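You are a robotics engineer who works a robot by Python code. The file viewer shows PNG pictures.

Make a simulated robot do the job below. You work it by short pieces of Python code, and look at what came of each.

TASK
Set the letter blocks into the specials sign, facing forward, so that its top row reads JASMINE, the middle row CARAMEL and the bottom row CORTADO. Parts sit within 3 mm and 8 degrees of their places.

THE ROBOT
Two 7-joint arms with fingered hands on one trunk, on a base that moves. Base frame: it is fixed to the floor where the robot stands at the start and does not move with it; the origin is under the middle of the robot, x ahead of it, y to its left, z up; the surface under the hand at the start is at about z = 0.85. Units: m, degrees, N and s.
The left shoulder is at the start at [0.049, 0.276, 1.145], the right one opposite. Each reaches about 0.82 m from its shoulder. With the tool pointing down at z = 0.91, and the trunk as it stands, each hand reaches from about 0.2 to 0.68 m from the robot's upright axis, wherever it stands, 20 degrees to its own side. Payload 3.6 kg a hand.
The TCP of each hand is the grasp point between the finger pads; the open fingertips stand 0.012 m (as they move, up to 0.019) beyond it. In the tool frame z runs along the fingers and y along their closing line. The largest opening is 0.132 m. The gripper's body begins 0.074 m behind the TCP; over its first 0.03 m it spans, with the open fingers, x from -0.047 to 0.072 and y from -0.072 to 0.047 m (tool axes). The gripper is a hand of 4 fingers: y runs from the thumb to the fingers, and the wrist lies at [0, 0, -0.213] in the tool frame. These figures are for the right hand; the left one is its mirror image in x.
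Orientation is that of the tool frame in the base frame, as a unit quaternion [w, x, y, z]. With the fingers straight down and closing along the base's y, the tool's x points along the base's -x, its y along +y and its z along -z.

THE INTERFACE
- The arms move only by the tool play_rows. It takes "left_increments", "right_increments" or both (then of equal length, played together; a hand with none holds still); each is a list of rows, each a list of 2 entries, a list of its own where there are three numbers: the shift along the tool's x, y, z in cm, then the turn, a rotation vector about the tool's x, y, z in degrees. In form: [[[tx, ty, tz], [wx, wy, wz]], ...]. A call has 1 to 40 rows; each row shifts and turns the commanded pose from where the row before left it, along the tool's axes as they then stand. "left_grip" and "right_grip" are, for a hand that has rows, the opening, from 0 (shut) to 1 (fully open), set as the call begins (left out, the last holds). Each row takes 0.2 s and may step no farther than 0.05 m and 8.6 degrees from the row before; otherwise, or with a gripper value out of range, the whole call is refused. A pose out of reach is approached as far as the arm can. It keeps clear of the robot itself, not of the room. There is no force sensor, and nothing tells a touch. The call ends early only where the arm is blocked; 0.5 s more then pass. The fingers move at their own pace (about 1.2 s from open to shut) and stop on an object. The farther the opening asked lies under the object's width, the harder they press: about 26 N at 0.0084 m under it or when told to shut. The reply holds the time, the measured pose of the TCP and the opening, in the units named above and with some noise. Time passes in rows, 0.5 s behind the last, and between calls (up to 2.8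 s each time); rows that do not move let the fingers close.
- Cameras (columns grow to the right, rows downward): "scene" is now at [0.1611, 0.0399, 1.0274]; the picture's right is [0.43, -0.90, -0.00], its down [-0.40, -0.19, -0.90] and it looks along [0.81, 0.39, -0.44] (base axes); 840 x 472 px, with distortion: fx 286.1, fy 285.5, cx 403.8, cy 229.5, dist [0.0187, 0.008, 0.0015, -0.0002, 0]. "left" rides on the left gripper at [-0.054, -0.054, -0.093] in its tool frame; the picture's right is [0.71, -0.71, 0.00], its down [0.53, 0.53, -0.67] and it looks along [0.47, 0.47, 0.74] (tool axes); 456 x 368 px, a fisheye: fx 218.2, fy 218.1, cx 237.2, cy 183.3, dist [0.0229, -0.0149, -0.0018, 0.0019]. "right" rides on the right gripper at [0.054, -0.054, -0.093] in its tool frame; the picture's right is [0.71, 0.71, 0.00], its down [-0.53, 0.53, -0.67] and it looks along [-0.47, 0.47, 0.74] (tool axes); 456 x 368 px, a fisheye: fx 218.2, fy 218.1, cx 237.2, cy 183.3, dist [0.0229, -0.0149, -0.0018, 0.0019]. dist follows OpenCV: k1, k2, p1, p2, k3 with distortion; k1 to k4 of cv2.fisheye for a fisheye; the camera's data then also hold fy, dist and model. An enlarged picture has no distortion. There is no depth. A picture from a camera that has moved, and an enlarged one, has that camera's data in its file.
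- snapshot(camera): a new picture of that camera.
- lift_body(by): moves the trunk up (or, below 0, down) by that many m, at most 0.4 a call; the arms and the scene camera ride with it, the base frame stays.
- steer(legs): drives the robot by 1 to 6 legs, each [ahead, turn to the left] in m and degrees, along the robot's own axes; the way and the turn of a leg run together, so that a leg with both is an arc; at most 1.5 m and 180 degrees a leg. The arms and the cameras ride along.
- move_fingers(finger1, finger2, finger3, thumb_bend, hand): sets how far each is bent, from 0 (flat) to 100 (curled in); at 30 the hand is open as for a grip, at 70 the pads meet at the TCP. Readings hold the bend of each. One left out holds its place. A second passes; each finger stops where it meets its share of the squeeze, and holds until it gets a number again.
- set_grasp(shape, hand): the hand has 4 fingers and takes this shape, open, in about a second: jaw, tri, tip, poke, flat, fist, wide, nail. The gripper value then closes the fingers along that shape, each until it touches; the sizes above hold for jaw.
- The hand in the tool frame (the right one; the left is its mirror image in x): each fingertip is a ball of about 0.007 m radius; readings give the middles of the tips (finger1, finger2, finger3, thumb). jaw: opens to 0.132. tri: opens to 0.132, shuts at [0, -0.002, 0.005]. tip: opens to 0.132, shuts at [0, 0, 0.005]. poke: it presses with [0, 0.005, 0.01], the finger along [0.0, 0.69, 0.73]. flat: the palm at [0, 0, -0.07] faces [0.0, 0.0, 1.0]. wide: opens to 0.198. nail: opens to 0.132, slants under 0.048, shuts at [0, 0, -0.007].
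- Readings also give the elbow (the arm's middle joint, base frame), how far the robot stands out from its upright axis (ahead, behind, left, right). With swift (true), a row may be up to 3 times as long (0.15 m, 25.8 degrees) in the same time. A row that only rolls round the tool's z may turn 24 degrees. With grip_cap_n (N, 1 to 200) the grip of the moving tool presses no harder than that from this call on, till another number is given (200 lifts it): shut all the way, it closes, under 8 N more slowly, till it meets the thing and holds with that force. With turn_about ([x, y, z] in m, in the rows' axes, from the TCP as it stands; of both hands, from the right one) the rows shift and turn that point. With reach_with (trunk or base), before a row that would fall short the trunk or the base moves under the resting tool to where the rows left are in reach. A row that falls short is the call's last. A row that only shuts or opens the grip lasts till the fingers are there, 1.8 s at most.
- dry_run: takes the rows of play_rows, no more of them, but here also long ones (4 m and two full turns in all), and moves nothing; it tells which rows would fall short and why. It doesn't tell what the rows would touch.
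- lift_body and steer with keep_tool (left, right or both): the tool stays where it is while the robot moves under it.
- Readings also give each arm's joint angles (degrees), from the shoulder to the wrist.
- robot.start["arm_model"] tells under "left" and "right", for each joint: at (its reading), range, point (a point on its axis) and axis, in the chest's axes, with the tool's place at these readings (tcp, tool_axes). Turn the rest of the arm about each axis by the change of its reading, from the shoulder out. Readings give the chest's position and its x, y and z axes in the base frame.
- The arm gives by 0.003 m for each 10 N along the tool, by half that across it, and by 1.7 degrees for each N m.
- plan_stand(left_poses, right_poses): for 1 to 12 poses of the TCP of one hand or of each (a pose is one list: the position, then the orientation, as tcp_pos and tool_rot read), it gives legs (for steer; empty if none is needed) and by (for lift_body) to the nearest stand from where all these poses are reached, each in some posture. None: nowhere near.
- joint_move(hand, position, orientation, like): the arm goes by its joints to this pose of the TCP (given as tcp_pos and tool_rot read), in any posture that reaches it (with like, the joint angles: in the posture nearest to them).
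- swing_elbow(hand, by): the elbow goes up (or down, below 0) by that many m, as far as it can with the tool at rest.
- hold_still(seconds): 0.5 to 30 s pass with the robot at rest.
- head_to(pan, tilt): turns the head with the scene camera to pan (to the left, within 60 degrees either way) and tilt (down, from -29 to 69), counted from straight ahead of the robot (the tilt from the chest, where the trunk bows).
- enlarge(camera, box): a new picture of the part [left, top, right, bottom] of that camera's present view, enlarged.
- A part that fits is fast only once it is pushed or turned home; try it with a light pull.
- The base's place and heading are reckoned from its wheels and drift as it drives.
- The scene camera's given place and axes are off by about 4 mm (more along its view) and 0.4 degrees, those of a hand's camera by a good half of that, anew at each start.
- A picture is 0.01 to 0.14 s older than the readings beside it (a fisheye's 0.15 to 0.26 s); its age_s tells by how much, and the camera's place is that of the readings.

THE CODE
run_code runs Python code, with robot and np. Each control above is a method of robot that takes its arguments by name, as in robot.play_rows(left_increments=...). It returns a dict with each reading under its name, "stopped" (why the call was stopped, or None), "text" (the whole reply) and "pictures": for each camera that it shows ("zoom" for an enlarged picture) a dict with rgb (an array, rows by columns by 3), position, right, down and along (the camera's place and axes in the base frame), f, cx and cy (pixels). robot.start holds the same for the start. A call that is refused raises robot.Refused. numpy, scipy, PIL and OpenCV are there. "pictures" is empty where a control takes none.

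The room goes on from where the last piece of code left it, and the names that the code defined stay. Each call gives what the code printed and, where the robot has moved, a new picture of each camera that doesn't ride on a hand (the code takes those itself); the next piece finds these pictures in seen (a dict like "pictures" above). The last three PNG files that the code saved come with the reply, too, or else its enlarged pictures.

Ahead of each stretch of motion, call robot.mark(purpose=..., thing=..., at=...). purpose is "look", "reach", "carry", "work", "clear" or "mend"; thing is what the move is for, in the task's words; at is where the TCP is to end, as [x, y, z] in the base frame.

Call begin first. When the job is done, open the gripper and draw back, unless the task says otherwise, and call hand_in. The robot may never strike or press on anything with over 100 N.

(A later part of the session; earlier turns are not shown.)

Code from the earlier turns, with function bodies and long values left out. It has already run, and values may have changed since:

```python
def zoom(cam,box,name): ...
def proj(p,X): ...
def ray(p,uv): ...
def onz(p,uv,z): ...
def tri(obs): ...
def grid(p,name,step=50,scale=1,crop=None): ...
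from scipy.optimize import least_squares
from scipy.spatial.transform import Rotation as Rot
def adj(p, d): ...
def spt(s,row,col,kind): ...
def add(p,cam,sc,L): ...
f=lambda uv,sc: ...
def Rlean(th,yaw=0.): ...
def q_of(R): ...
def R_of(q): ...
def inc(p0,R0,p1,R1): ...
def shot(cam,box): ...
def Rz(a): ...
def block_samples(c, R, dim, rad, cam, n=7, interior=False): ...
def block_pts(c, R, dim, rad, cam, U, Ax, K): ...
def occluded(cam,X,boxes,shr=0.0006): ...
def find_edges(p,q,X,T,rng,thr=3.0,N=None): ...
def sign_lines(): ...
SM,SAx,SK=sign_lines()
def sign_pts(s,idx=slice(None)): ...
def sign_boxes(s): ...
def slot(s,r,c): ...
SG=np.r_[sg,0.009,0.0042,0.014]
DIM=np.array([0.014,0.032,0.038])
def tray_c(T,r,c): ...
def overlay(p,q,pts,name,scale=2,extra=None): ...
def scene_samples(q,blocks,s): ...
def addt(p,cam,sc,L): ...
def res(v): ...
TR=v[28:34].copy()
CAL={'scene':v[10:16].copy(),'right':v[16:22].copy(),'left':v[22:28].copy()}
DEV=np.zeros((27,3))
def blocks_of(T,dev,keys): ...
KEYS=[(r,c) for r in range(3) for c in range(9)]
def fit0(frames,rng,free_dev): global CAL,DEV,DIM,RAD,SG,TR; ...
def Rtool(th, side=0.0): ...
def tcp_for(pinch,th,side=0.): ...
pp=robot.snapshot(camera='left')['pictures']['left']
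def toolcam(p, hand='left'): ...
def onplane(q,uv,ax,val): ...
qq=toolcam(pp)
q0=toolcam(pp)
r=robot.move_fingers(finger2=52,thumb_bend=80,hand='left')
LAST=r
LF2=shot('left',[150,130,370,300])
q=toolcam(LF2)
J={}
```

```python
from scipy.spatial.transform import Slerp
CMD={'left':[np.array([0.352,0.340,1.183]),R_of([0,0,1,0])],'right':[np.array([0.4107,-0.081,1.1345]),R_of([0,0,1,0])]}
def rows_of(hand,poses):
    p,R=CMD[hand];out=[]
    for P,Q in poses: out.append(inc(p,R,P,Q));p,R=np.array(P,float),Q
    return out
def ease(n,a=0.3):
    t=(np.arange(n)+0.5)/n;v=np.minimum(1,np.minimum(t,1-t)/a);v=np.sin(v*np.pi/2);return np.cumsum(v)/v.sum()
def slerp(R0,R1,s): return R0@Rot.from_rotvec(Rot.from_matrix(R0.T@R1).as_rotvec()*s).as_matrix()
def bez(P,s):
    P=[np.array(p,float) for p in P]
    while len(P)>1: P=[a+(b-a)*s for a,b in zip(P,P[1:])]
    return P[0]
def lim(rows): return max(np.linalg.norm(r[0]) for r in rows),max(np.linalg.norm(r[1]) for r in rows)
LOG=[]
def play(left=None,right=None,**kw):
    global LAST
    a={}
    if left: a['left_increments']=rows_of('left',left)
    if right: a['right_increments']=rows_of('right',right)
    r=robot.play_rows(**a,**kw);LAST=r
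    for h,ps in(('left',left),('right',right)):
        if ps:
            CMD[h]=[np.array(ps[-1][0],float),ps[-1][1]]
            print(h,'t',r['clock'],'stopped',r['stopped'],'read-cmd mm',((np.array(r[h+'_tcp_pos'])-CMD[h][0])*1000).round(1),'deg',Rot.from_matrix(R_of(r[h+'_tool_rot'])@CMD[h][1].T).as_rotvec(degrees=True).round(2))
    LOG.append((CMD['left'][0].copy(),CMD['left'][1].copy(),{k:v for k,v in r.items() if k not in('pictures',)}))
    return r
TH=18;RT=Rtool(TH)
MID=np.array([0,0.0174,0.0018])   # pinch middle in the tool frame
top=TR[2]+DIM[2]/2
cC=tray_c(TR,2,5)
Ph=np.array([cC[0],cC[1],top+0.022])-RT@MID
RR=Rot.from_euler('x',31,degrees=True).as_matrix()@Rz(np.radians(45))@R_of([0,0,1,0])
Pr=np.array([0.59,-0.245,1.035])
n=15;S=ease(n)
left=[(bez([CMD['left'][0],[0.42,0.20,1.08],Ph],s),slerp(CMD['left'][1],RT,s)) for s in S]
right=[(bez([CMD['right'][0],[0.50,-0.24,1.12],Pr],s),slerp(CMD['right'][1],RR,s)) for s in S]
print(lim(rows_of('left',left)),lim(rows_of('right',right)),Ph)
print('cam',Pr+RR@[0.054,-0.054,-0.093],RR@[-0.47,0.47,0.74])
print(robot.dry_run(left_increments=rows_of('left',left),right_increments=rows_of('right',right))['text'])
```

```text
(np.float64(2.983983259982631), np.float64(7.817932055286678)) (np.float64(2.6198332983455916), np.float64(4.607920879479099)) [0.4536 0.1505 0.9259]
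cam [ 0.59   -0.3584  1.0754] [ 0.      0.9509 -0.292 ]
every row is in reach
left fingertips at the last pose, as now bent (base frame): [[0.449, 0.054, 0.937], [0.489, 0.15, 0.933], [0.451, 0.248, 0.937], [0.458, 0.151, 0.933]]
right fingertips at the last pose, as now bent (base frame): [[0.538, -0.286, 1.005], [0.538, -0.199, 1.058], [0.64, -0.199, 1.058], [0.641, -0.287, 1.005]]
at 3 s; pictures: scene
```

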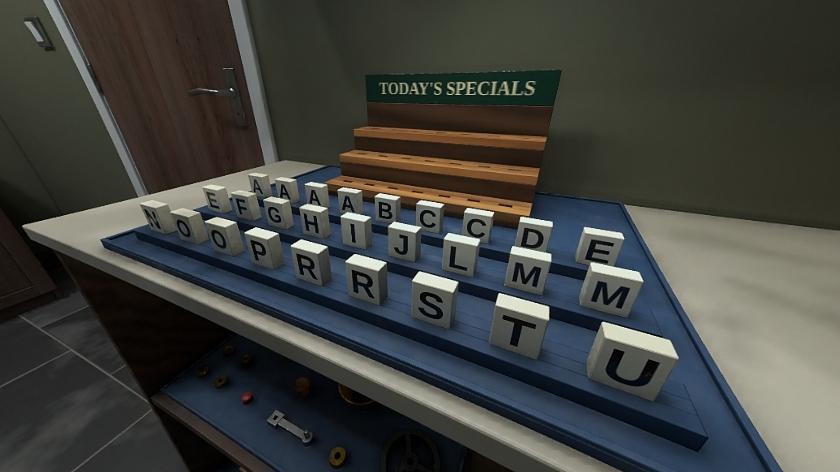

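```python
def mark(purpose,thing,at): robot.mark(purpose=purpose,thing=thing,at=[float(round(v,4)) for v in at])
mark('reach','letter block C',Ph)
r=play(left,right);print(r['text'])
def box_for(p,pts,m=4,minw=0):
    u=proj(p,pts);a=u.min(0)-m;b=u.max(0)+m;c=(a+b)/2;h=np.maximum((b-a)/2,minw/2);a=c-h;b=c+h
    H,W=p['rgb'].shape[:2];return [max(0,a[0]),max(0,a[1]),min(W,b[0]),min(H,b[1])]
def snap(c): return robot.snapshot(camera=c)['pictures'][c]
PL,PR,PSc=snap('left'),snap('right'),snap('scene')
grid(PL,'a.png',scale=2);grid(PR,'b.png',scale=2)
pts=np.array([cC+[dx,dy,dz] for dx in(-0.09,0.05) for dy in(-0.02,0.02) for dz in(-0.02,0.11)])
RS=shot('right',box_for(PR,pts));grid(RS,'c.png',scale=2.5)
```

```text
left t 4.3 stopped stopped in row 5 (right hand): the arm was blocked; the commanded pose is now the measured one read-cmd mm [-85.7 152.5 227.6] deg [-11.96  12.24  77.47]
right t 4.3 stopped stopped in row 5 (right hand): the arm was blocked; the commanded pose is now the measured one read-cmd mm [-154.9  128.    91.9] deg [-25.61  10.42 -37.71]
clock: 4.3
left_tcp_pos: [0.3679, 0.303, 1.1535]
left_tool_rot: [0.016, 0.107, 0.994, 0.018]
left_opening: 0.0825
left_shape: fingers
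left_bend: [5.0, 52.0, 5.0, 80.0]
left_fingertips: [[-0.0975, 0.0002, -0.011], [-0.0008, 0.0358, 0.0057], [0.097, -0.0005, -0.011], [0.0003, 0.0073, -0.005]]
left_joint angles: [103.7, 81.6, -63.3, 112.4, -61.6, 107.5, -43.0]
left_elbow: [0.2027, 0.5198, 1.2684]
right_tcp_pos: [0.4351, -0.117, 1.1269]
right_tool_rot: [0.014, -0.054, 0.998, 0.033]
right_opening: 0.1316
right_shape: jaw
right_bend: [30.0, 30.0, 30.0, 30.0]
right_fingertips: [[0.071, 0.0003, 0.0052], [-0.0003, 0.0718, 0.0048], [-0.0721, 0.0004, 0.0047], [-0.0004, -0.0734, 0.0054]]
right_joint angles: [99.6, 46.7, -56.4, 94.5, 107.0, -105.7, -22.2]
right_elbow: [0.3293, -0.3832, 1.2329]
left joints allow a turn about the tool's z of: [130.0, -220.0]
right joints allow a turn about the tool's z of: [200.0, -150.0]
trunk travel left (down, up): [-0.401, 0.275]
robot x, y, heading: [-0.0011, 0.0015, -0.3]
stands out: [0.515, 0.254, 0.586, 0.452]
chest position: [0.0083, 0.0007, 1.1236]
chest axes: [[0.9993, 0.0, -0.0381], [0.0, 1.0, -0.0007], [0.0381, 0.0007, 0.9993]]
head pan, tilt: [25.4, 26.0]
stopped in row 5 (right hand): the arm was blocked; the commanded pose is now the measured one
at 4 s; pictures: scene, a.png, b.png, c.png
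```

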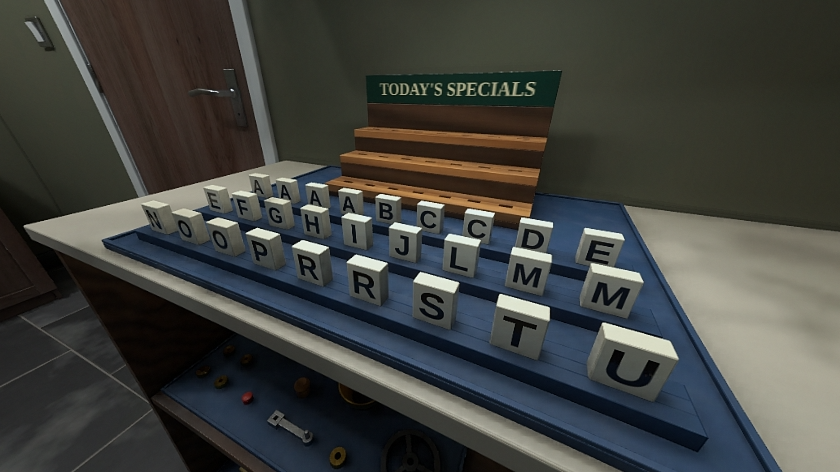

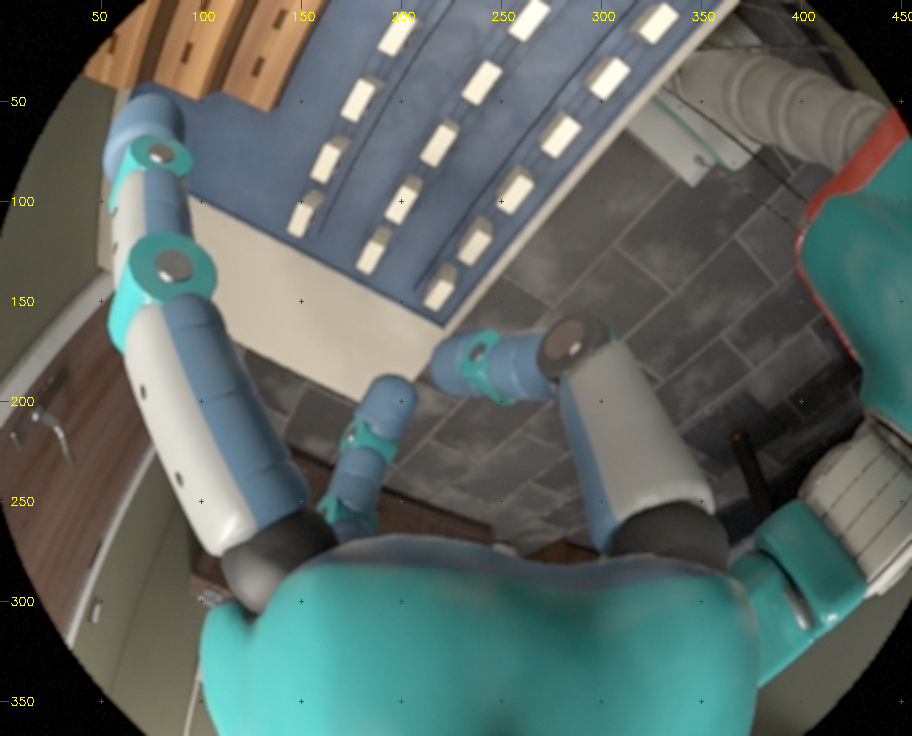

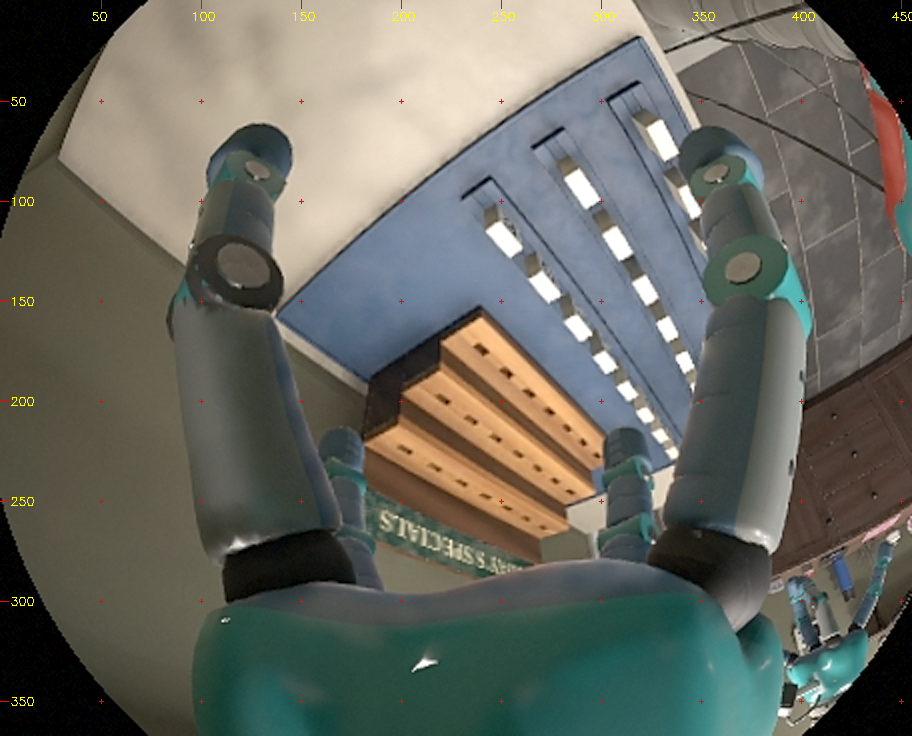

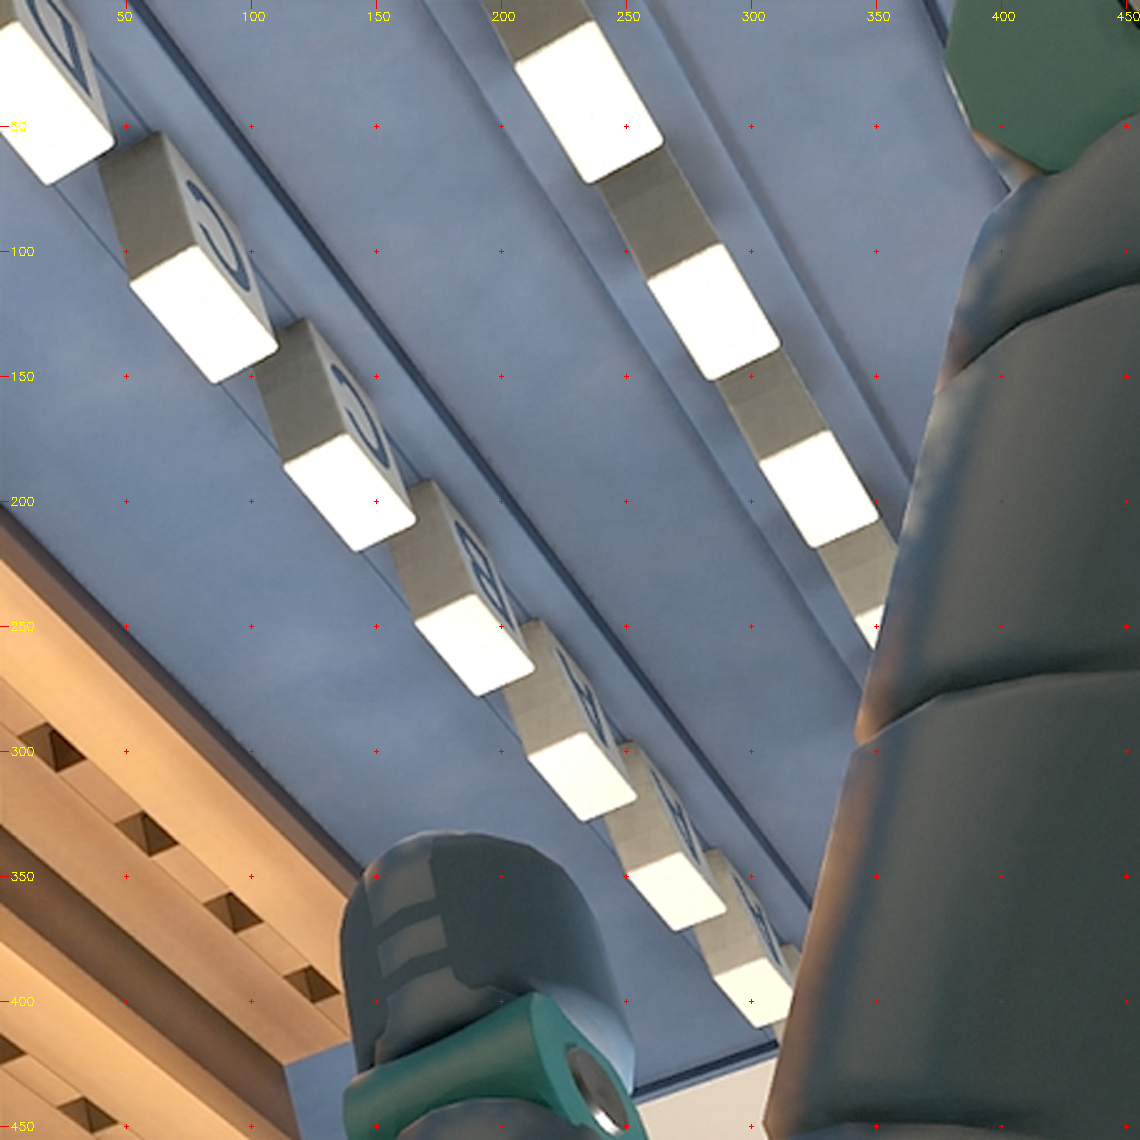

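```python
for h,ps in(('left',left),('right',right)):
    p=np.array(r[h+'_tcp_pos']);R=R_of(r[h+'_tool_rot'])
    for i in range(6): print(h,i+1,((p-ps[i][0])*1000).round(1),Rot.from_matrix(R@ps[i][1].T).as_rotvec(degrees=True).round(1))
    CMD[h]=[p,R]
def view_to(p,X,half=35):
    u=proj(p,[X])[0];return u
print('right wrist in left cam',proj(PL,[[0.43,-0.13,1.34],[0.33,-0.383,1.233],[0.435,-0.117,1.127]]),'in scene',proj(PSc,[[0.435,-0.117,1.127]]))
a=shot('left',[290,0,456,170]);grid(a,'a.png',scale=2)
a=shot('right',[0,0,170,200]);grid(a,'b.png',scale=2)
a=shot('right',[370,200,456,368]);grid(a,'c.png',scale=2)
```

```text
left 1 [ 13.9 -32.9 -26.4] [  1.9  -1.6 -11. ]
left 2 [  8.2 -21.3 -17.5] [ 1.3 -1.  -7.1]
left 3 [-0.2 -4.1 -3.5] [ 0.4 -0.1 -1.3]
left 4 [-10.2  16.   14.3] [-0.8  1.   5.9]
left 5 [-20.3  36.   33.9] [-2.   2.2 13.5]
left 6 [-30.   54.7  54.3] [-3.2  3.4 21.1]
right 1 [ 21.8 -31.3  -7.2] [ 3.3 -1.4  5.5]
right 2 [ 14.2 -18.3  -5.7] [ 2.1 -0.9  3.7]
right 3 [ 2.5  0.6 -3. ] [ 0.2 -0.1  0.8]
right 4 [-11.8  22.    1.2] [-2.2  0.8 -2.7]
right 5 [-27.   42.7   6.6] [-4.7  1.9 -6.4]
right 6 [-42.2  61.1  13. ] [ -7.2   2.9 -10.2]
right wrist in left cam [[1251.5187 -798.6138]
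 [ 729.331  -247.7212]
 [ 472.8714 -232.051 ]] in scene [[1339.4331 -369.9993]]
at 4 s; pictures: a.png, b.png, c.png
```

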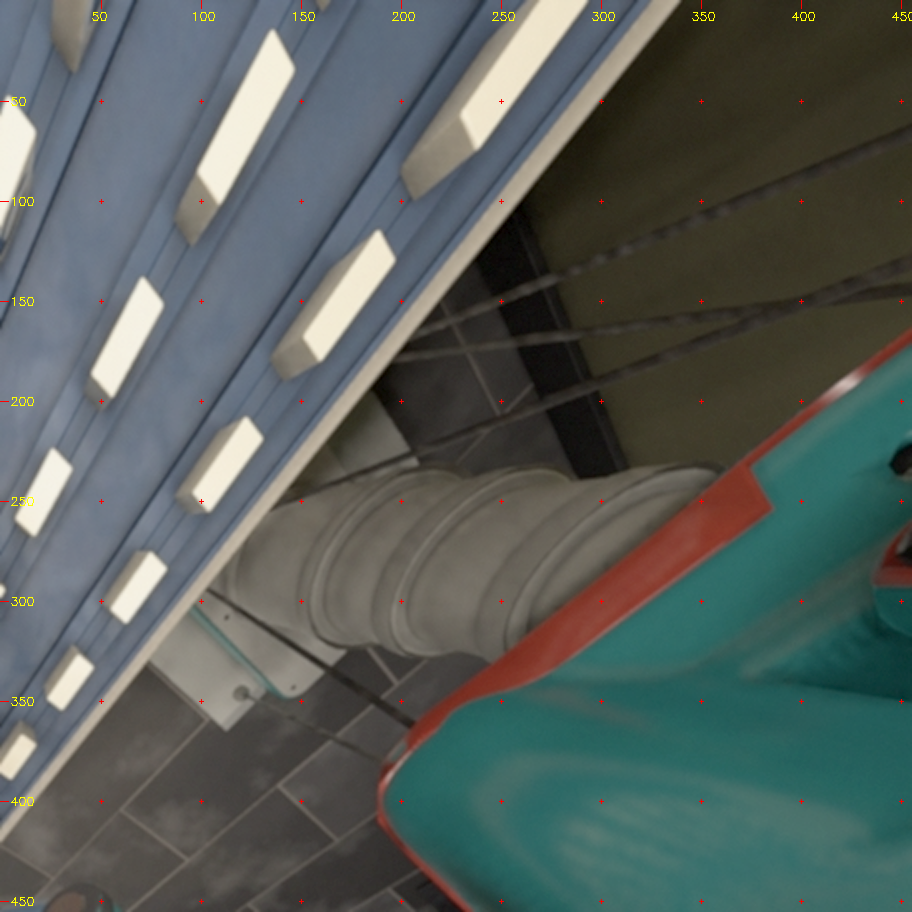

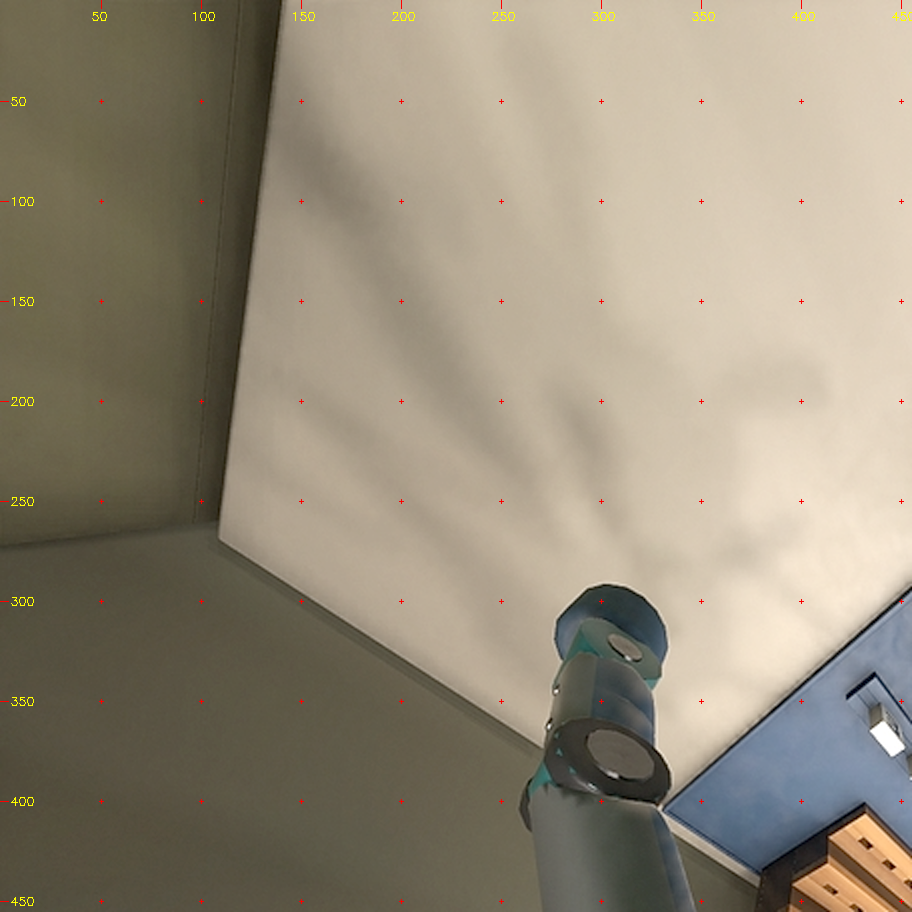

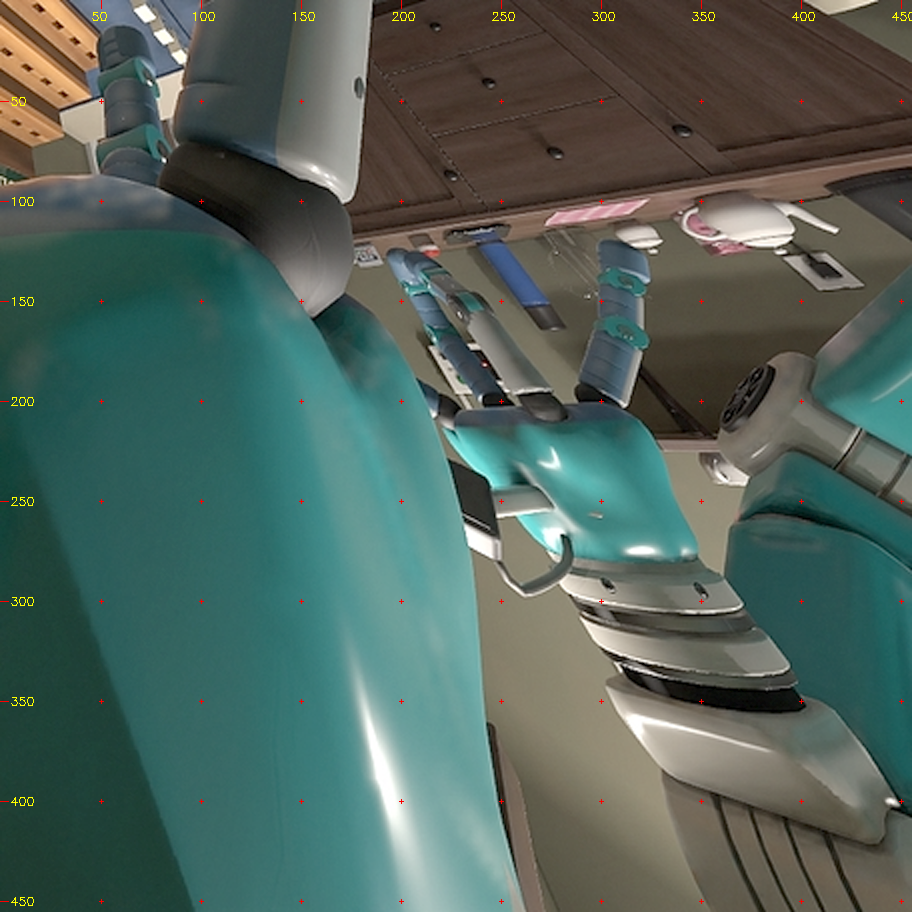

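```python
a=shot('right',[0,0,170,200]);qa=adj(a,CAL['right'])
print('table edge',onz(qa,f([(219,540),(282,0),(540,745)],2),0.85))
print('wall corner line dirs',ray(qa,f([(219,521),(0,546)],2)),qa['position'])
b=shot('left',[290,0,456,170]);qb=adj(b,CAL['left'])
print('skirting foot',onz(qb,f([(481,250),(578,477)],2),0.0))
print(r['stands out'],r['right_elbow'])
```

```text
table edge [[ 0.7505 -0.4196  0.85  ]
 [ 0.4806 -0.4177  0.85  ]
 [ 0.7495 -0.2158  0.85  ]]
wall corner line dirs [[ 0.6276 -0.4284 -0.6501]
 [ 0.7021 -0.4794 -0.5265]] [ 0.3876 -0.1829  1.2104]
skirting foot [[-0.017  -0.4299  0.    ]
 [-0.4472 -0.4211  0.    ]]
[0.515, 0.254, 0.586, 0.452] [0.3293, -0.3832, 1.2329]
at 4 s; pictures: 090_zoom.png, 091_zoom.png
```

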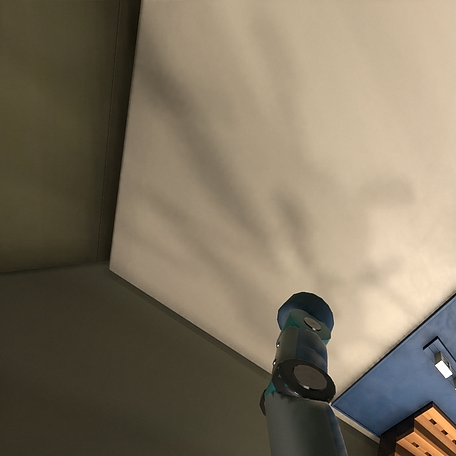

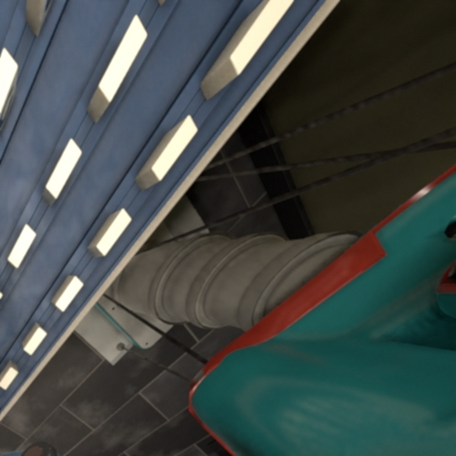

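```python
AM=robot.start['arm_model']
def fk(hand,qd,rd=None):
    rd=rd or LAST;m=AM[hand];R=np.eye(3);t=np.zeros(3);pts=[]
    for i in range(7):
        pt=np.array(m['point'][i]);ax=np.array(m['axis'][i]);ax=ax/np.linalg.norm(ax)
        pts.append(R@pt+t)
        Ri=Rot.from_rotvec(ax*np.radians(qd[i]-m['at'][i])).as_matrix()
        t=t+R@(pt-Ri@pt);R=R@Ri
    C=np.array(rd['chest axes']).T;c=np.array(rd['chest position'])
    return c+C@(R@m['tcp']+t),C@R@np.array(m['tool_axes']).T,np.array([c+C@p for p in pts])
qr=np.array(r['right_joint angles']);P,R,pts=fk('right',qr);print(P,r['right_tcp_pos'],pts[3],r['right_elbow'],(R-R_of(r['right_tool_rot'])).round(3))
def ik(hand,P,R,q0,ey=None,w=0.001):
    rg=np.array(AM[hand]['range'])
    def rs(q):
        p,Q,pts=fk(hand,q);o=list((p-P)*100)+list(Rot.from_matrix(Q@R.T).as_rotvec()*30)+list((q-q0)*w)
        if ey is not None: o.append((pts[3][1]-ey)*30)
        return o
    o=least_squares(rs,np.clip(q0,rg[:,0]+3,rg[:,1]-3),bounds=(rg[:,0]+2,rg[:,1]-2));return o.x,o.cost
RR=Rot.from_euler('x',20,degrees=True).as_matrix()@Rz(np.radians(45))@R_of([0,0,1,0])
Pr=np.array([0.612,-0.192,1.03])
for ey in(-0.36,-0.33,-0.30,-0.28):
  for q0 in (qr,np.array([70,10,0,40,20,-100,-20.])):
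    q,c=ik('right',Pr,RR,q0,ey);pts=fk('right',q)[2]
    path=[fk('right',qr+(q-qr)*s) for s in np.linspace(0,1,11)]
    print(ey,q.round(0),round(c,3),'elbow',pts[3],'wrist',pts[5],'\n   elbow y',np.array([x[2][3][1] for x in path]).round(3),'\n   tcp y',np.array([x[0][1] for x in path]).round(3),'z',np.array([x[0][2] for x in path]).round(2))
```

```text
[ 0.4334 -0.1183  1.1288] [0.4351, -0.117, 1.1269] [ 0.3283 -0.3829  1.2354] [0.3293, -0.3832, 1.2329] [[ 0.    -0.001  0.   ]
 [-0.001 -0.     0.   ]
 [-0.     0.     0.   ]]
-0.36 [  86.   37.  -48.   49.   92.  -98. -105.] 0.005 elbow [ 0.3498 -0.36    1.1529] wrist [ 0.612  -0.2648  1.2302] 
   elbow y [-0.383 -0.381 -0.378 -0.376 -0.374 -0.371 -0.369 -0.367 -0.365 -0.362 -0.36 ] 
   tcp y [-0.118 -0.118 -0.119 -0.122 -0.127 -0.134 -0.143 -0.153 -0.165 -0.178 -0.192] z [1.13 1.13 1.12 1.12 1.11 1.1  1.09 1.08 1.06 1.05 1.03]
-0.36 [  86.   37.  -48.   49.   92.  -98. -105.] 0.008 elbow [ 0.3499 -0.3598  1.1521] wrist [ 0.612  -0.2648  1.2301] 
   elbow y [-0.383 -0.381 -0.378 -0.376 -0.374 -0.371 -0.369 -0.367 -0.364 -0.362 -0.36 ] 
   tcp y [-0.118 -0.118 -0.119 -0.122 -0.127 -0.134 -0.143 -0.153 -0.165 -0.178 -0.192] z [1.13 1.13 1.12 1.12 1.11 1.1  1.09 1.08 1.07 1.05 1.03]
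-0.33 [  79.   27.  -19.   48.   65. -110. -108.] 0.007 elbow [ 0.3554 -0.3301  1.1133] wrist [ 0.612  -0.2647  1.2302] 
   elbow y [-0.383 -0.377 -0.372 -0.366 -0.361 -0.355 -0.35  -0.345 -0.34  -0.335 -0.33 ] 
   tcp y [-0.118 -0.115 -0.115 -0.118 -0.123 -0.132 -0.142 -0.154 -0.167 -0.18  -0.192] z [1.13 1.14 1.14 1.14 1.14 1.13 1.12 1.1  1.08 1.06 1.03]
-0.33 [  79.   27.  -19.   48.   64. -110. -108.] 0.005 elbow [ 0.3554 -0.33    1.1131] wrist [ 0.612  -0.2648  1.2302] 
   elbow y [-0.383 -0.377 -0.372 -0.366 -0.361 -0.355 -0.35  -0.345 -0.34  -0.335 -0.33 ] 
   tcp y [-0.118 -0.115 -0.115 -0.118 -0.123 -0.132 -0.142 -0.154 -0.167 -0.18  -0.192] z [1.13 1.14 1.14 1.14 1.14 1.13 1.12 1.11 1.08 1.06 1.03]
-0.3 [  79.   24.  -11.   47.   55. -113. -111.] 0.142 elbow [ 0.3571 -0.3153  1.1082] wrist [ 0.6145 -0.2637  1.23  ] 
   elbow y [-0.383 -0.376 -0.368 -0.361 -0.354 -0.348 -0.341 -0.334 -0.328 -0.322 -0.315] 
   tcp y [-0.118 -0.113 -0.112 -0.115 -0.121 -0.13  -0.142 -0.154 -0.167 -0.18  -0.191] z [1.13 1.14 1.15 1.15 1.15 1.14 1.13 1.12 1.09 1.06 1.03]
-0.3 [  79.   24.  -11.   47.   55. -113. -111.] 0.14 elbow [ 0.3571 -0.3153  1.1082] wrist [ 0.6145 -0.2637  1.23  ] 
   elbow y [-0.383 -0.376 -0.368 -0.361 -0.354 -0.348 -0.341 -0.334 -0.328 -0.322 -0.315] 
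   tcp y [-0.118 -0.113 -0.112 -0.115 -0.121 -0.13  -0.142 -0.154 -0.167 -0.18  -0.191] z [1.13 1.14 1.15 1.15 1.15 1.14 1.13 1.12 1.09 1.06 1.03]
-0.28 [  80.   23.  -10.   45.   54. -113. -112.] 0.556 elbow [ 0.3579 -0.3105  1.1108] wrist [ 0.6174 -0.2625  1.2299] 
   elbow y [-0.383 -0.375 -0.367 -0.36  -0.352 -0.345 -0.338 -0.331 -0.324 -0.317 -0.31 ] 
   tcp y [-0.118 -0.113 -0.112 -0.114 -0.121 -0.13  -0.142 -0.154 -0.167 -0.18  -0.19 ] z [1.13 1.14 1.15 1.15 1.15 1.15 1.14 1.12 1.09 1.06 1.03]
-0.28 [  80.   23.  -10.   45.   54. -113. -112.] 0.552 elbow [ 0.3579 -0.3104  1.1108] wrist [ 0.6174 -0.2625  1.2299] 
   elbow y [-0.383 -0.375 -0.367 -0.36  -0.352 -0.345 -0.338 -0.331 -0.324 -0.317 -0.31 ] 
   tcp y [-0.118 -0.113 -0.112 -0.114 -0.121 -0.13  -0.142 -0.154 -0.167 -0.18  -0.19 ] z [1.13 1.14 1.15 1.15 1.15 1.15 1.14 1.12 1.09 1.06 1.03]
at 4 s; pictures: none, as the robot has not moved
```

```python
Pr=np.array([0.617,-0.187,1.03])
q,c=ik('right',Pr,RR,qr,-0.338);print(q.round(0),c,fk('right',q)[2][[3,5]])
mark('mend','right arm, off the side wall and out of the way',Pr)
r=robot.joint_move(hand='right',position=[float(v) for v in Pr],orientation=q_of(RR),like=[float(v) for v in q]);LAST=r
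print(r['text']);CMD['right']=[Pr,RR]
PR=snap('right');grid(PR,'b.png',scale=2)
```

```text
[  83.   31.  -33.   45.   78. -104. -107.] 0.005781678874936134 [[ 0.3551 -0.3381  1.1349]
 [ 0.617  -0.2598  1.2302]]
clock: 7.2
left_tcp_pos: [0.3682, 0.3022, 1.1538]
left_tool_rot: [0.016, 0.105, 0.994, 0.018]
left_opening: 0.0825
left_shape: fingers
left_bend: [5.0, 52.0, 5.0, 80.0]
left_fingertips: [[-0.0975, 0.0002, -0.011], [-0.0008, 0.0358, 0.0057], [0.097, -0.0005, -0.011], [0.0003, 0.0073, -0.005]]
left_joint angles: [103.6, 81.8, -63.4, 112.5, -61.6, 107.4, -43.1]
left_elbow: [0.2026, 0.5178, 1.2693]
right_tcp_pos: [0.6173, -0.187, 1.0315]
right_tool_rot: [0.067, -0.377, 0.909, 0.161]
right_opening: 0.1316
right_shape: jaw
right_bend: [30.0, 30.0, 30.0, 30.0]
right_fingertips: [[0.071, 0.0003, 0.0052], [-0.0003, 0.0718, 0.0048], [-0.0721, 0.0004, 0.0047], [-0.0004, -0.0734, 0.0054]]
right_joint angles: [83.3, 32.5, -36.0, 46.4, 80.5, -102.8, -106.3]
right_elbow: [0.3562, -0.342, 1.1394]
trunk travel left (down, up): [-0.401, 0.275]
robot x, y, heading: [-0.0011, 0.0015, -0.3]
stands out: [0.678, 0.254, 0.586, 0.42]
chest position: [0.0096, 0.0005, 1.1252]
chest axes: [[0.9993, 0.0001, -0.0381], [-0.0001, 1.0, 0.0], [0.0381, 0.0, 0.9993]]
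head pan, tilt: [25.4, 26.0]
at 7 s; pictures: scene, b.png
```

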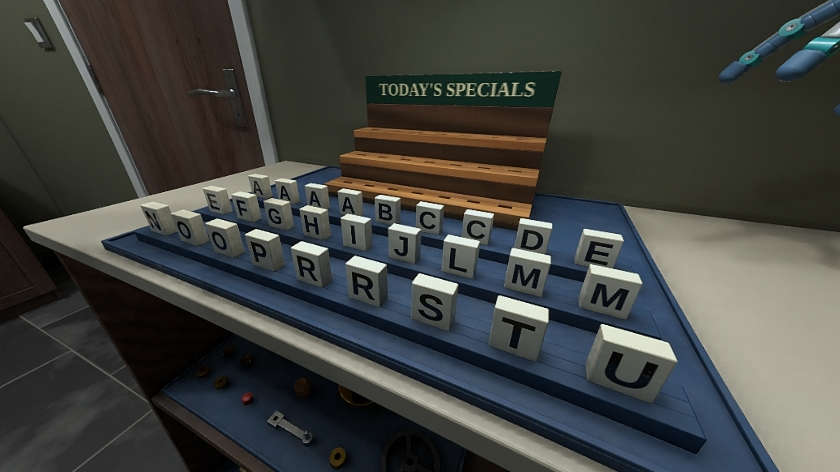

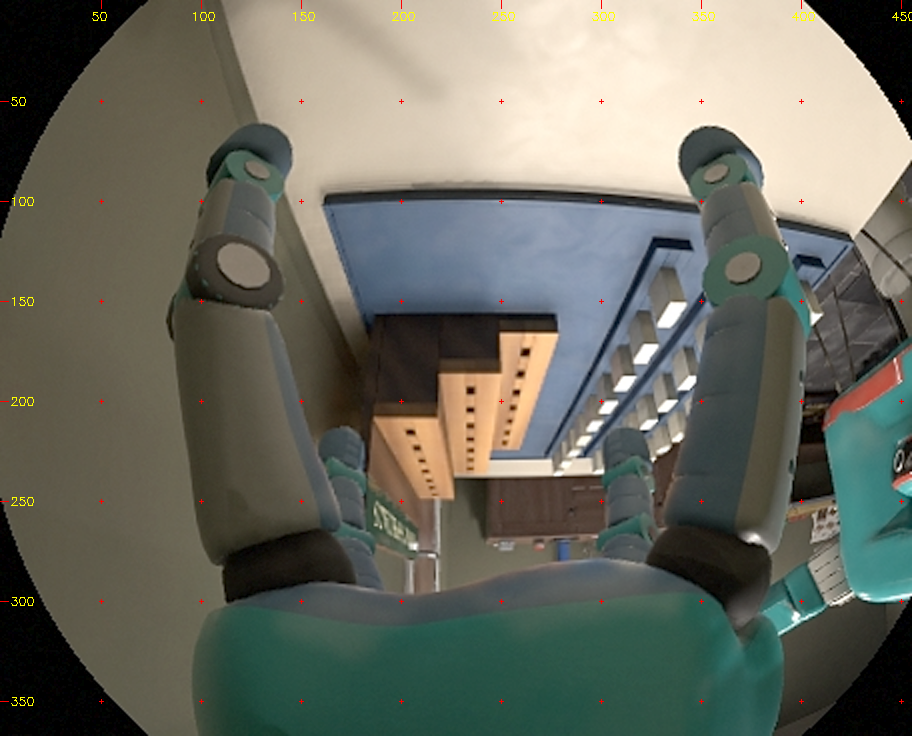

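```python
CMD['left']=[np.array([0.368,0.3026,1.1537]),R_of([0.016,0.106,0.994,0.018])]
S=ease(14)
left=[(bez([CMD['left'][0],[0.43,0.18,1.06],Ph],s),slerp(CMD['left'][1],RT,s)) for s in S]
print(lim(rows_of('left',left)))
d=robot.dry_run(left_increments=rows_of('left',left))['text'];print(d)
assert d.startswith('every row')
mark('reach','letter block C',Ph)
r=play(left);print({k:r[k] for k in('left_joint angles','left_elbow','right_elbow','stands out','chest position','left_fingertips')})
PL,PR,PSc=snap('left'),snap('right'),snap('scene')
grid(PL,'a.png',scale=2)
pts=np.array([cC+[dx,dy,dz] for dx in(-0.09,0.05) for dy in(-0.02,0.02) for dz in(-0.02,0.11)])
RS=shot('right',box_for(PR,pts));grid(RS,'c.png',scale=2.5)
SS=shot('scene',box_for(PSc,pts));grid(SS,'b.png',scale=1.5)
```

```text
(np.float64(2.7678549756421105), np.float64(7.237802895334376))
every row is in reach
left fingertips at the last pose, as now bent (base frame): [[0.451, 0.054, 0.937], [0.491, 0.151, 0.933], [0.453, 0.248, 0.936], [0.46, 0.151, 0.933]]
left t 10.3 stopped None read-cmd mm [ 1.6 -0.4  1.9] deg [-0.07 -0.06 -0.05]
{'left_joint angles': [85.3, 52.2, -76.9, 117.3, -106.5, 81.4, -95.9], 'left_elbow': [0.3196, 0.4305, 1.1638], 'right_elbow': [0.3562, -0.342, 1.1394], 'stands out': [0.678, 0.254, 0.494, 0.42], 'chest position': [0.01, 0.0009, 1.1228], 'left_fingertips': [[-0.0975, 0.0002, -0.011], [-0.0008, 0.0358, 0.0057], [0.097, -0.0005, -0.011], [0.0003, 0.0073, -0.005]]}
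at 10 s; pictures: scene, a.png, c.png, b.png
```

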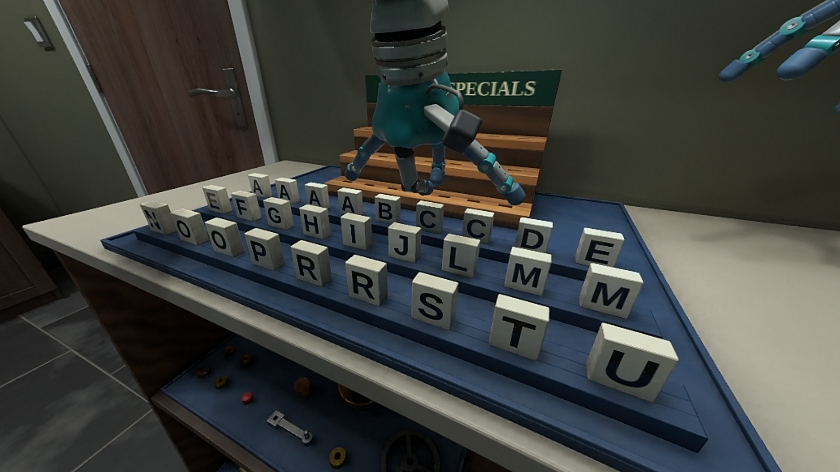

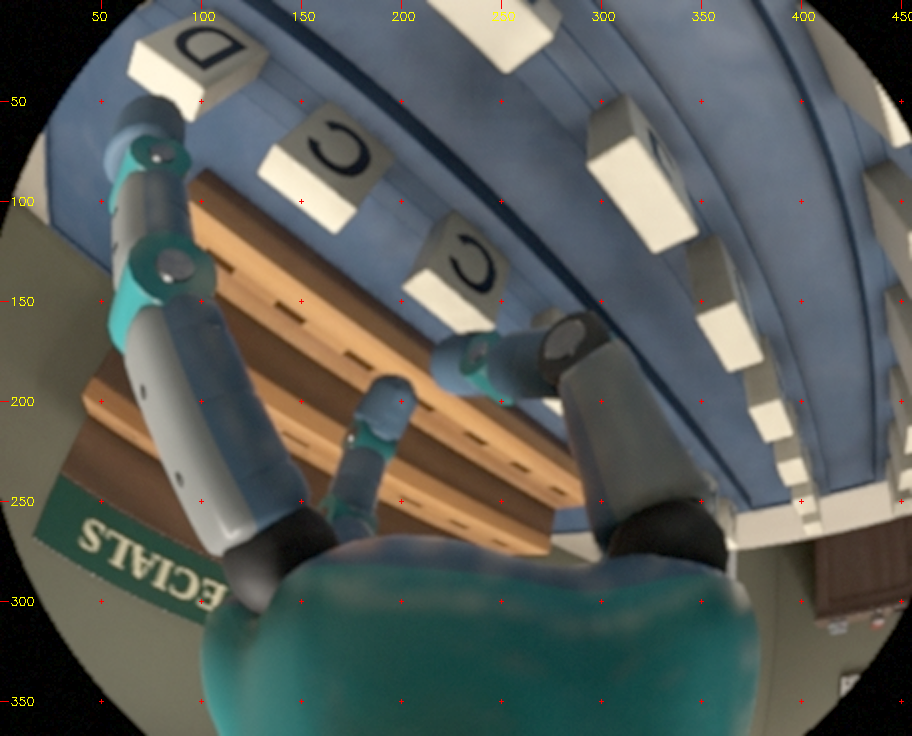

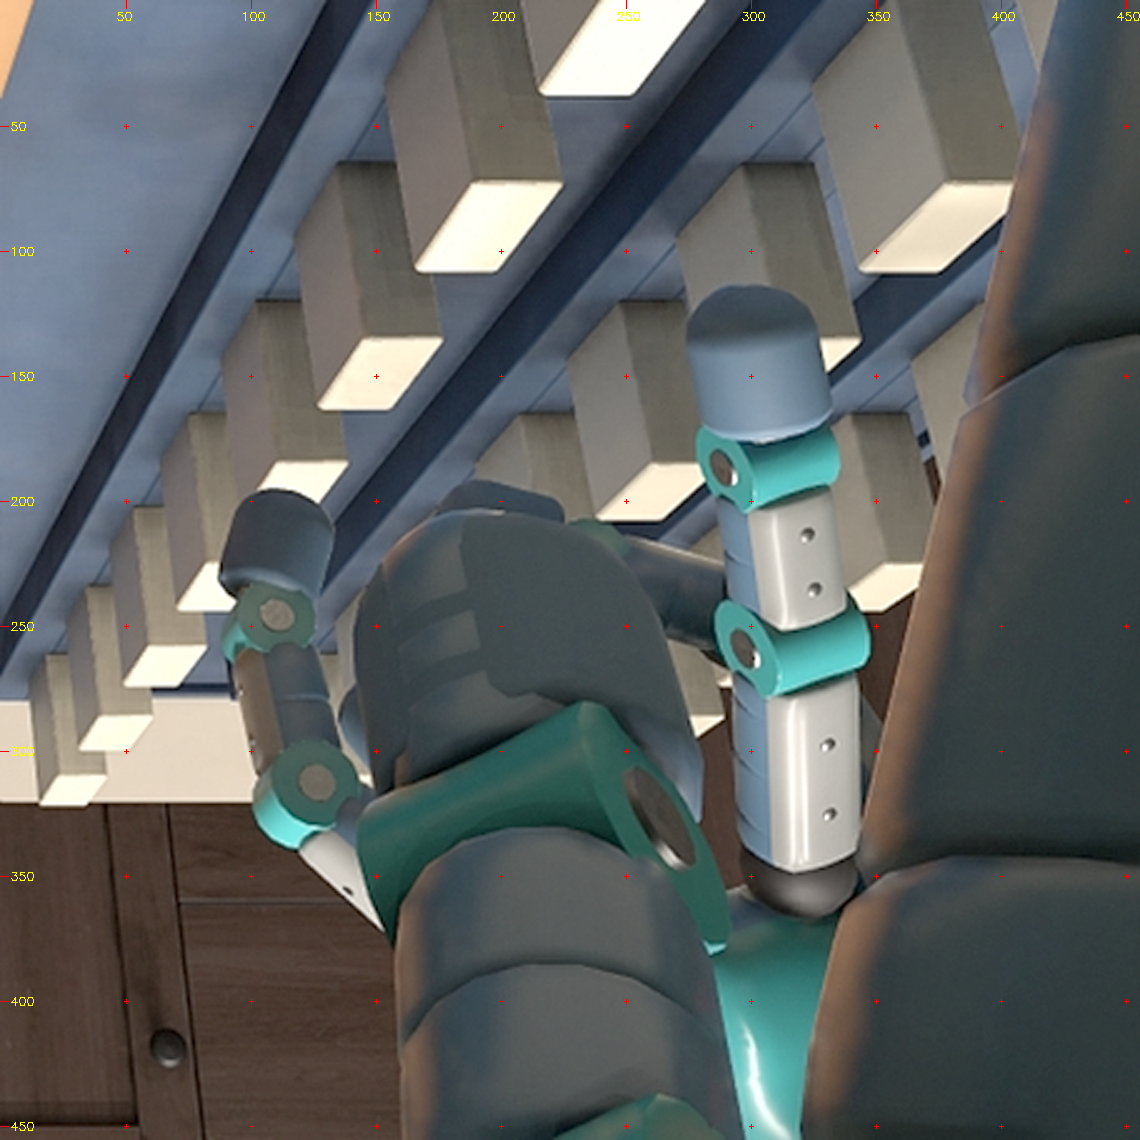

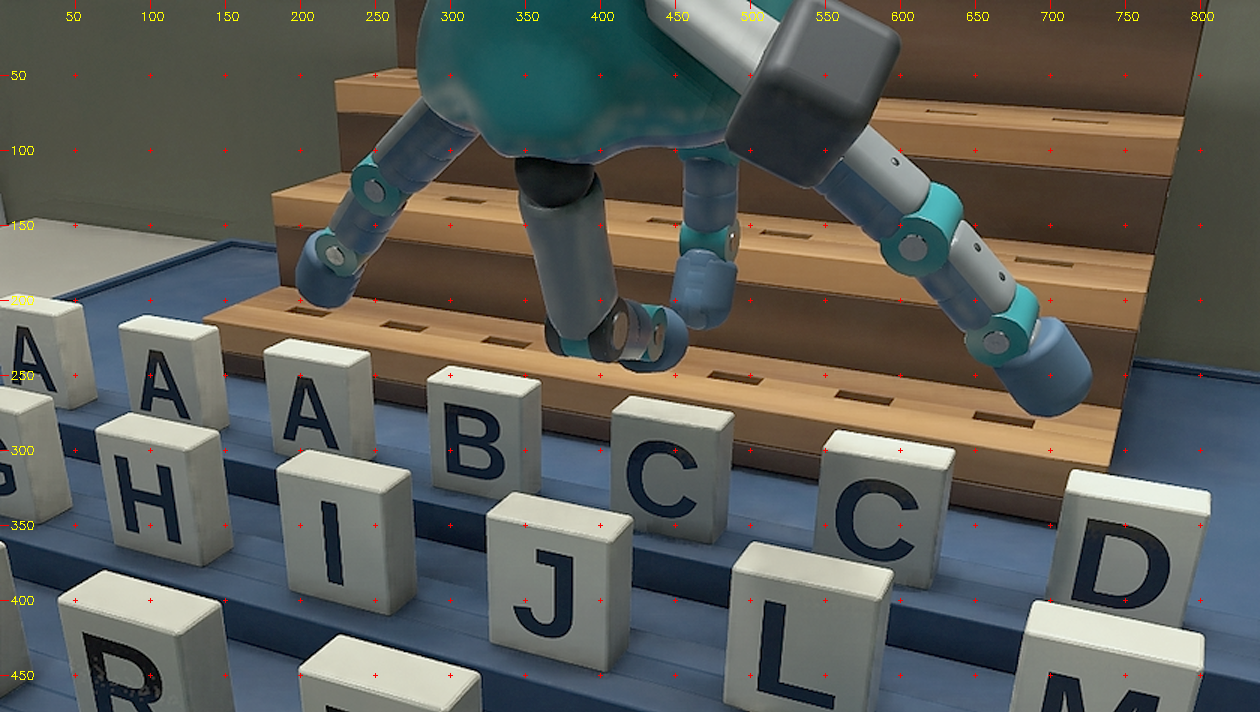

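```python
def seg_dist(c,X,a,b):
    # distance between segments c->X (n) and a->b
    ts=np.linspace(0,1,9);P=a+(b-a)*ts[:,None];d=X-c
    t=np.clip(((P-c)@d.T)/(d*d).sum(1),0,1)
    return np.linalg.norm(c+t[...,None]*d[None]-P[:,None,:],axis=2).min(0)
def hand_caps(hand,own):
    P,R=CMD[hand];s=-1 if hand=='left' else 1;C=[]
    tips=np.array(LAST[hand+'_fingertips']);bend=LAST[hand+'_bend']
    dirs=np.array([[s,0,0],[0,1,0],[-s,0,0],[0,-1,0.]])
    for tip,b,u in zip(tips,bend,dirs):
        pr=np.interp(b,[5,30,52,56,70,80],[.0674,.0594,.052,.049,.0354,.031]);pz=np.interp(b,[5,30,52,70,80],[-.046,-.039,-.035,-.031,-.031])
        B=u*0.036+[0,0,-0.072];Pp=u*pr+[0,0,pz]
        C+=[(B,Pp,0.0125),(Pp,tip,0.0125)]
    C.append((np.array([0,0,-0.095]),np.array([0,0,-0.26]),0.047))
    if not own: C.append((np.array([.054*s,-.054,-.098]),np.array([.03*s,-.03,-.12]),0.026))
    return [(P+R@a,P+R@b,rr) for a,b,rr in C]
def hand_occ(cam,c,X):
    oc=np.zeros(len(X),bool)
    for h in('left','right'):
        for a,b,rr in hand_caps(h,cam==h): oc|=seg_dist(c,X,a,b)<rr
    return oc
STATIC=blocks_of(TR,DEV*0,KEYS)
def register(frames,d0,rngs=(10,5,3,2.5),extra=[],verbose=True):
    d=np.array(d0,float)
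    for rng in rngs:
        D=[]
        for p in frames:
            q=adj(p,d);ids,U,Ax,K,X,T,N,vb,Xs,Ts,vs=scene_samples(q,STATIC,SG)
            e,n,ok,pol=find_edges(p,q,X,T,rng,4,N);ok&=vb&(pol<0)&~hand_occ(p['cam'],q['position'],X)&~occluded(q['position'],X,extra,-0.002)
            es,ns,oks,_=find_edges(p,q,Xs,Ts,rng,2.5);oks&=vs&~hand_occ(p['cam'],q['position'],Xs)&~occluded(q['position'],Xs,extra,-0.002)
            if rng>4 and p['cam']!='left': oks&=SK>1
            D.append((p,np.r_[X[ok],Xs[oks]],np.r_[e[ok],es[oks]],np.r_[n[ok],ns[oks]]))
        sc=max(0.4,rng/6)
        def raw(d): return np.concatenate([((proj(adj(p,d),X)-e)*n).sum(1) for p,X,e,n in D if len(X)])
        def res(d):
            r=raw(d)/sc;return np.r_[np.sign(r)*np.sqrt(np.log1p(r*r)),(d-d0)/np.array([.002,.002,.002,.005,.005,.005])]
        d=least_squares(res,d,x_scale=0.001,max_nfev=25).x
    rr=np.abs(raw(d))
    if verbose: print(' reg',frames[0]['cam'],'n',len(rr),'med',np.median(rr).round(2),'in',(rr<0.7).mean().round(2),'d',(d*1000).round(1))
    return d
def show(p,d,name,scale=2,more=None):
    q=adj(p,d);o=scene_samples(q,STATIC,SG);X=np.r_[o[4][o[7]],o[8][o[10]]];X=X[~hand_occ(p['cam'],q['position'],X)&((X-q['position'])@q['along']>0.01)]
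    return overlay(p,q,X,name,scale,None if more is None else proj(q,more))
FL=[shot('left',b) for b in([150,60,310,220],[60,0,220,160],[250,0,420,170],[90,140,300,290])]
dL=register(FL,CAL['left'],rngs=(14,8,5,3,2.5))
FR=[RS,shot('right',[180,150,290,260]),shot('right',[270,110,350,200])]
dR=register(FR,CAL['right'],rngs=(12,8,5,3,2.5))
FS=[SS,shot('scene',[125,160,325,275]),shot('scene',[430,160,650,330])]
dS=register(FS,CAL['scene'])
show(FL[0],dL,'a.png');show(FR[1],dR,'b.png');show(SS,dS,'c.png',1.5)
```

```text
reg left n 326 med 0.22 in 0.92 d [  0.5   3.4  -3.6  -0.3  19.5 -12.3]
 reg right n 462 med 0.23 in 0.89 d [-1.6  0.3  2.9  2.5  0.1  5. ]
 reg scene n 1242 med 0.13 in 0.96 d [-0.5 -5.5 -5.6 -5.   3.5  0.9]
at 10 s; pictures: a.png, b.png, c.png
```

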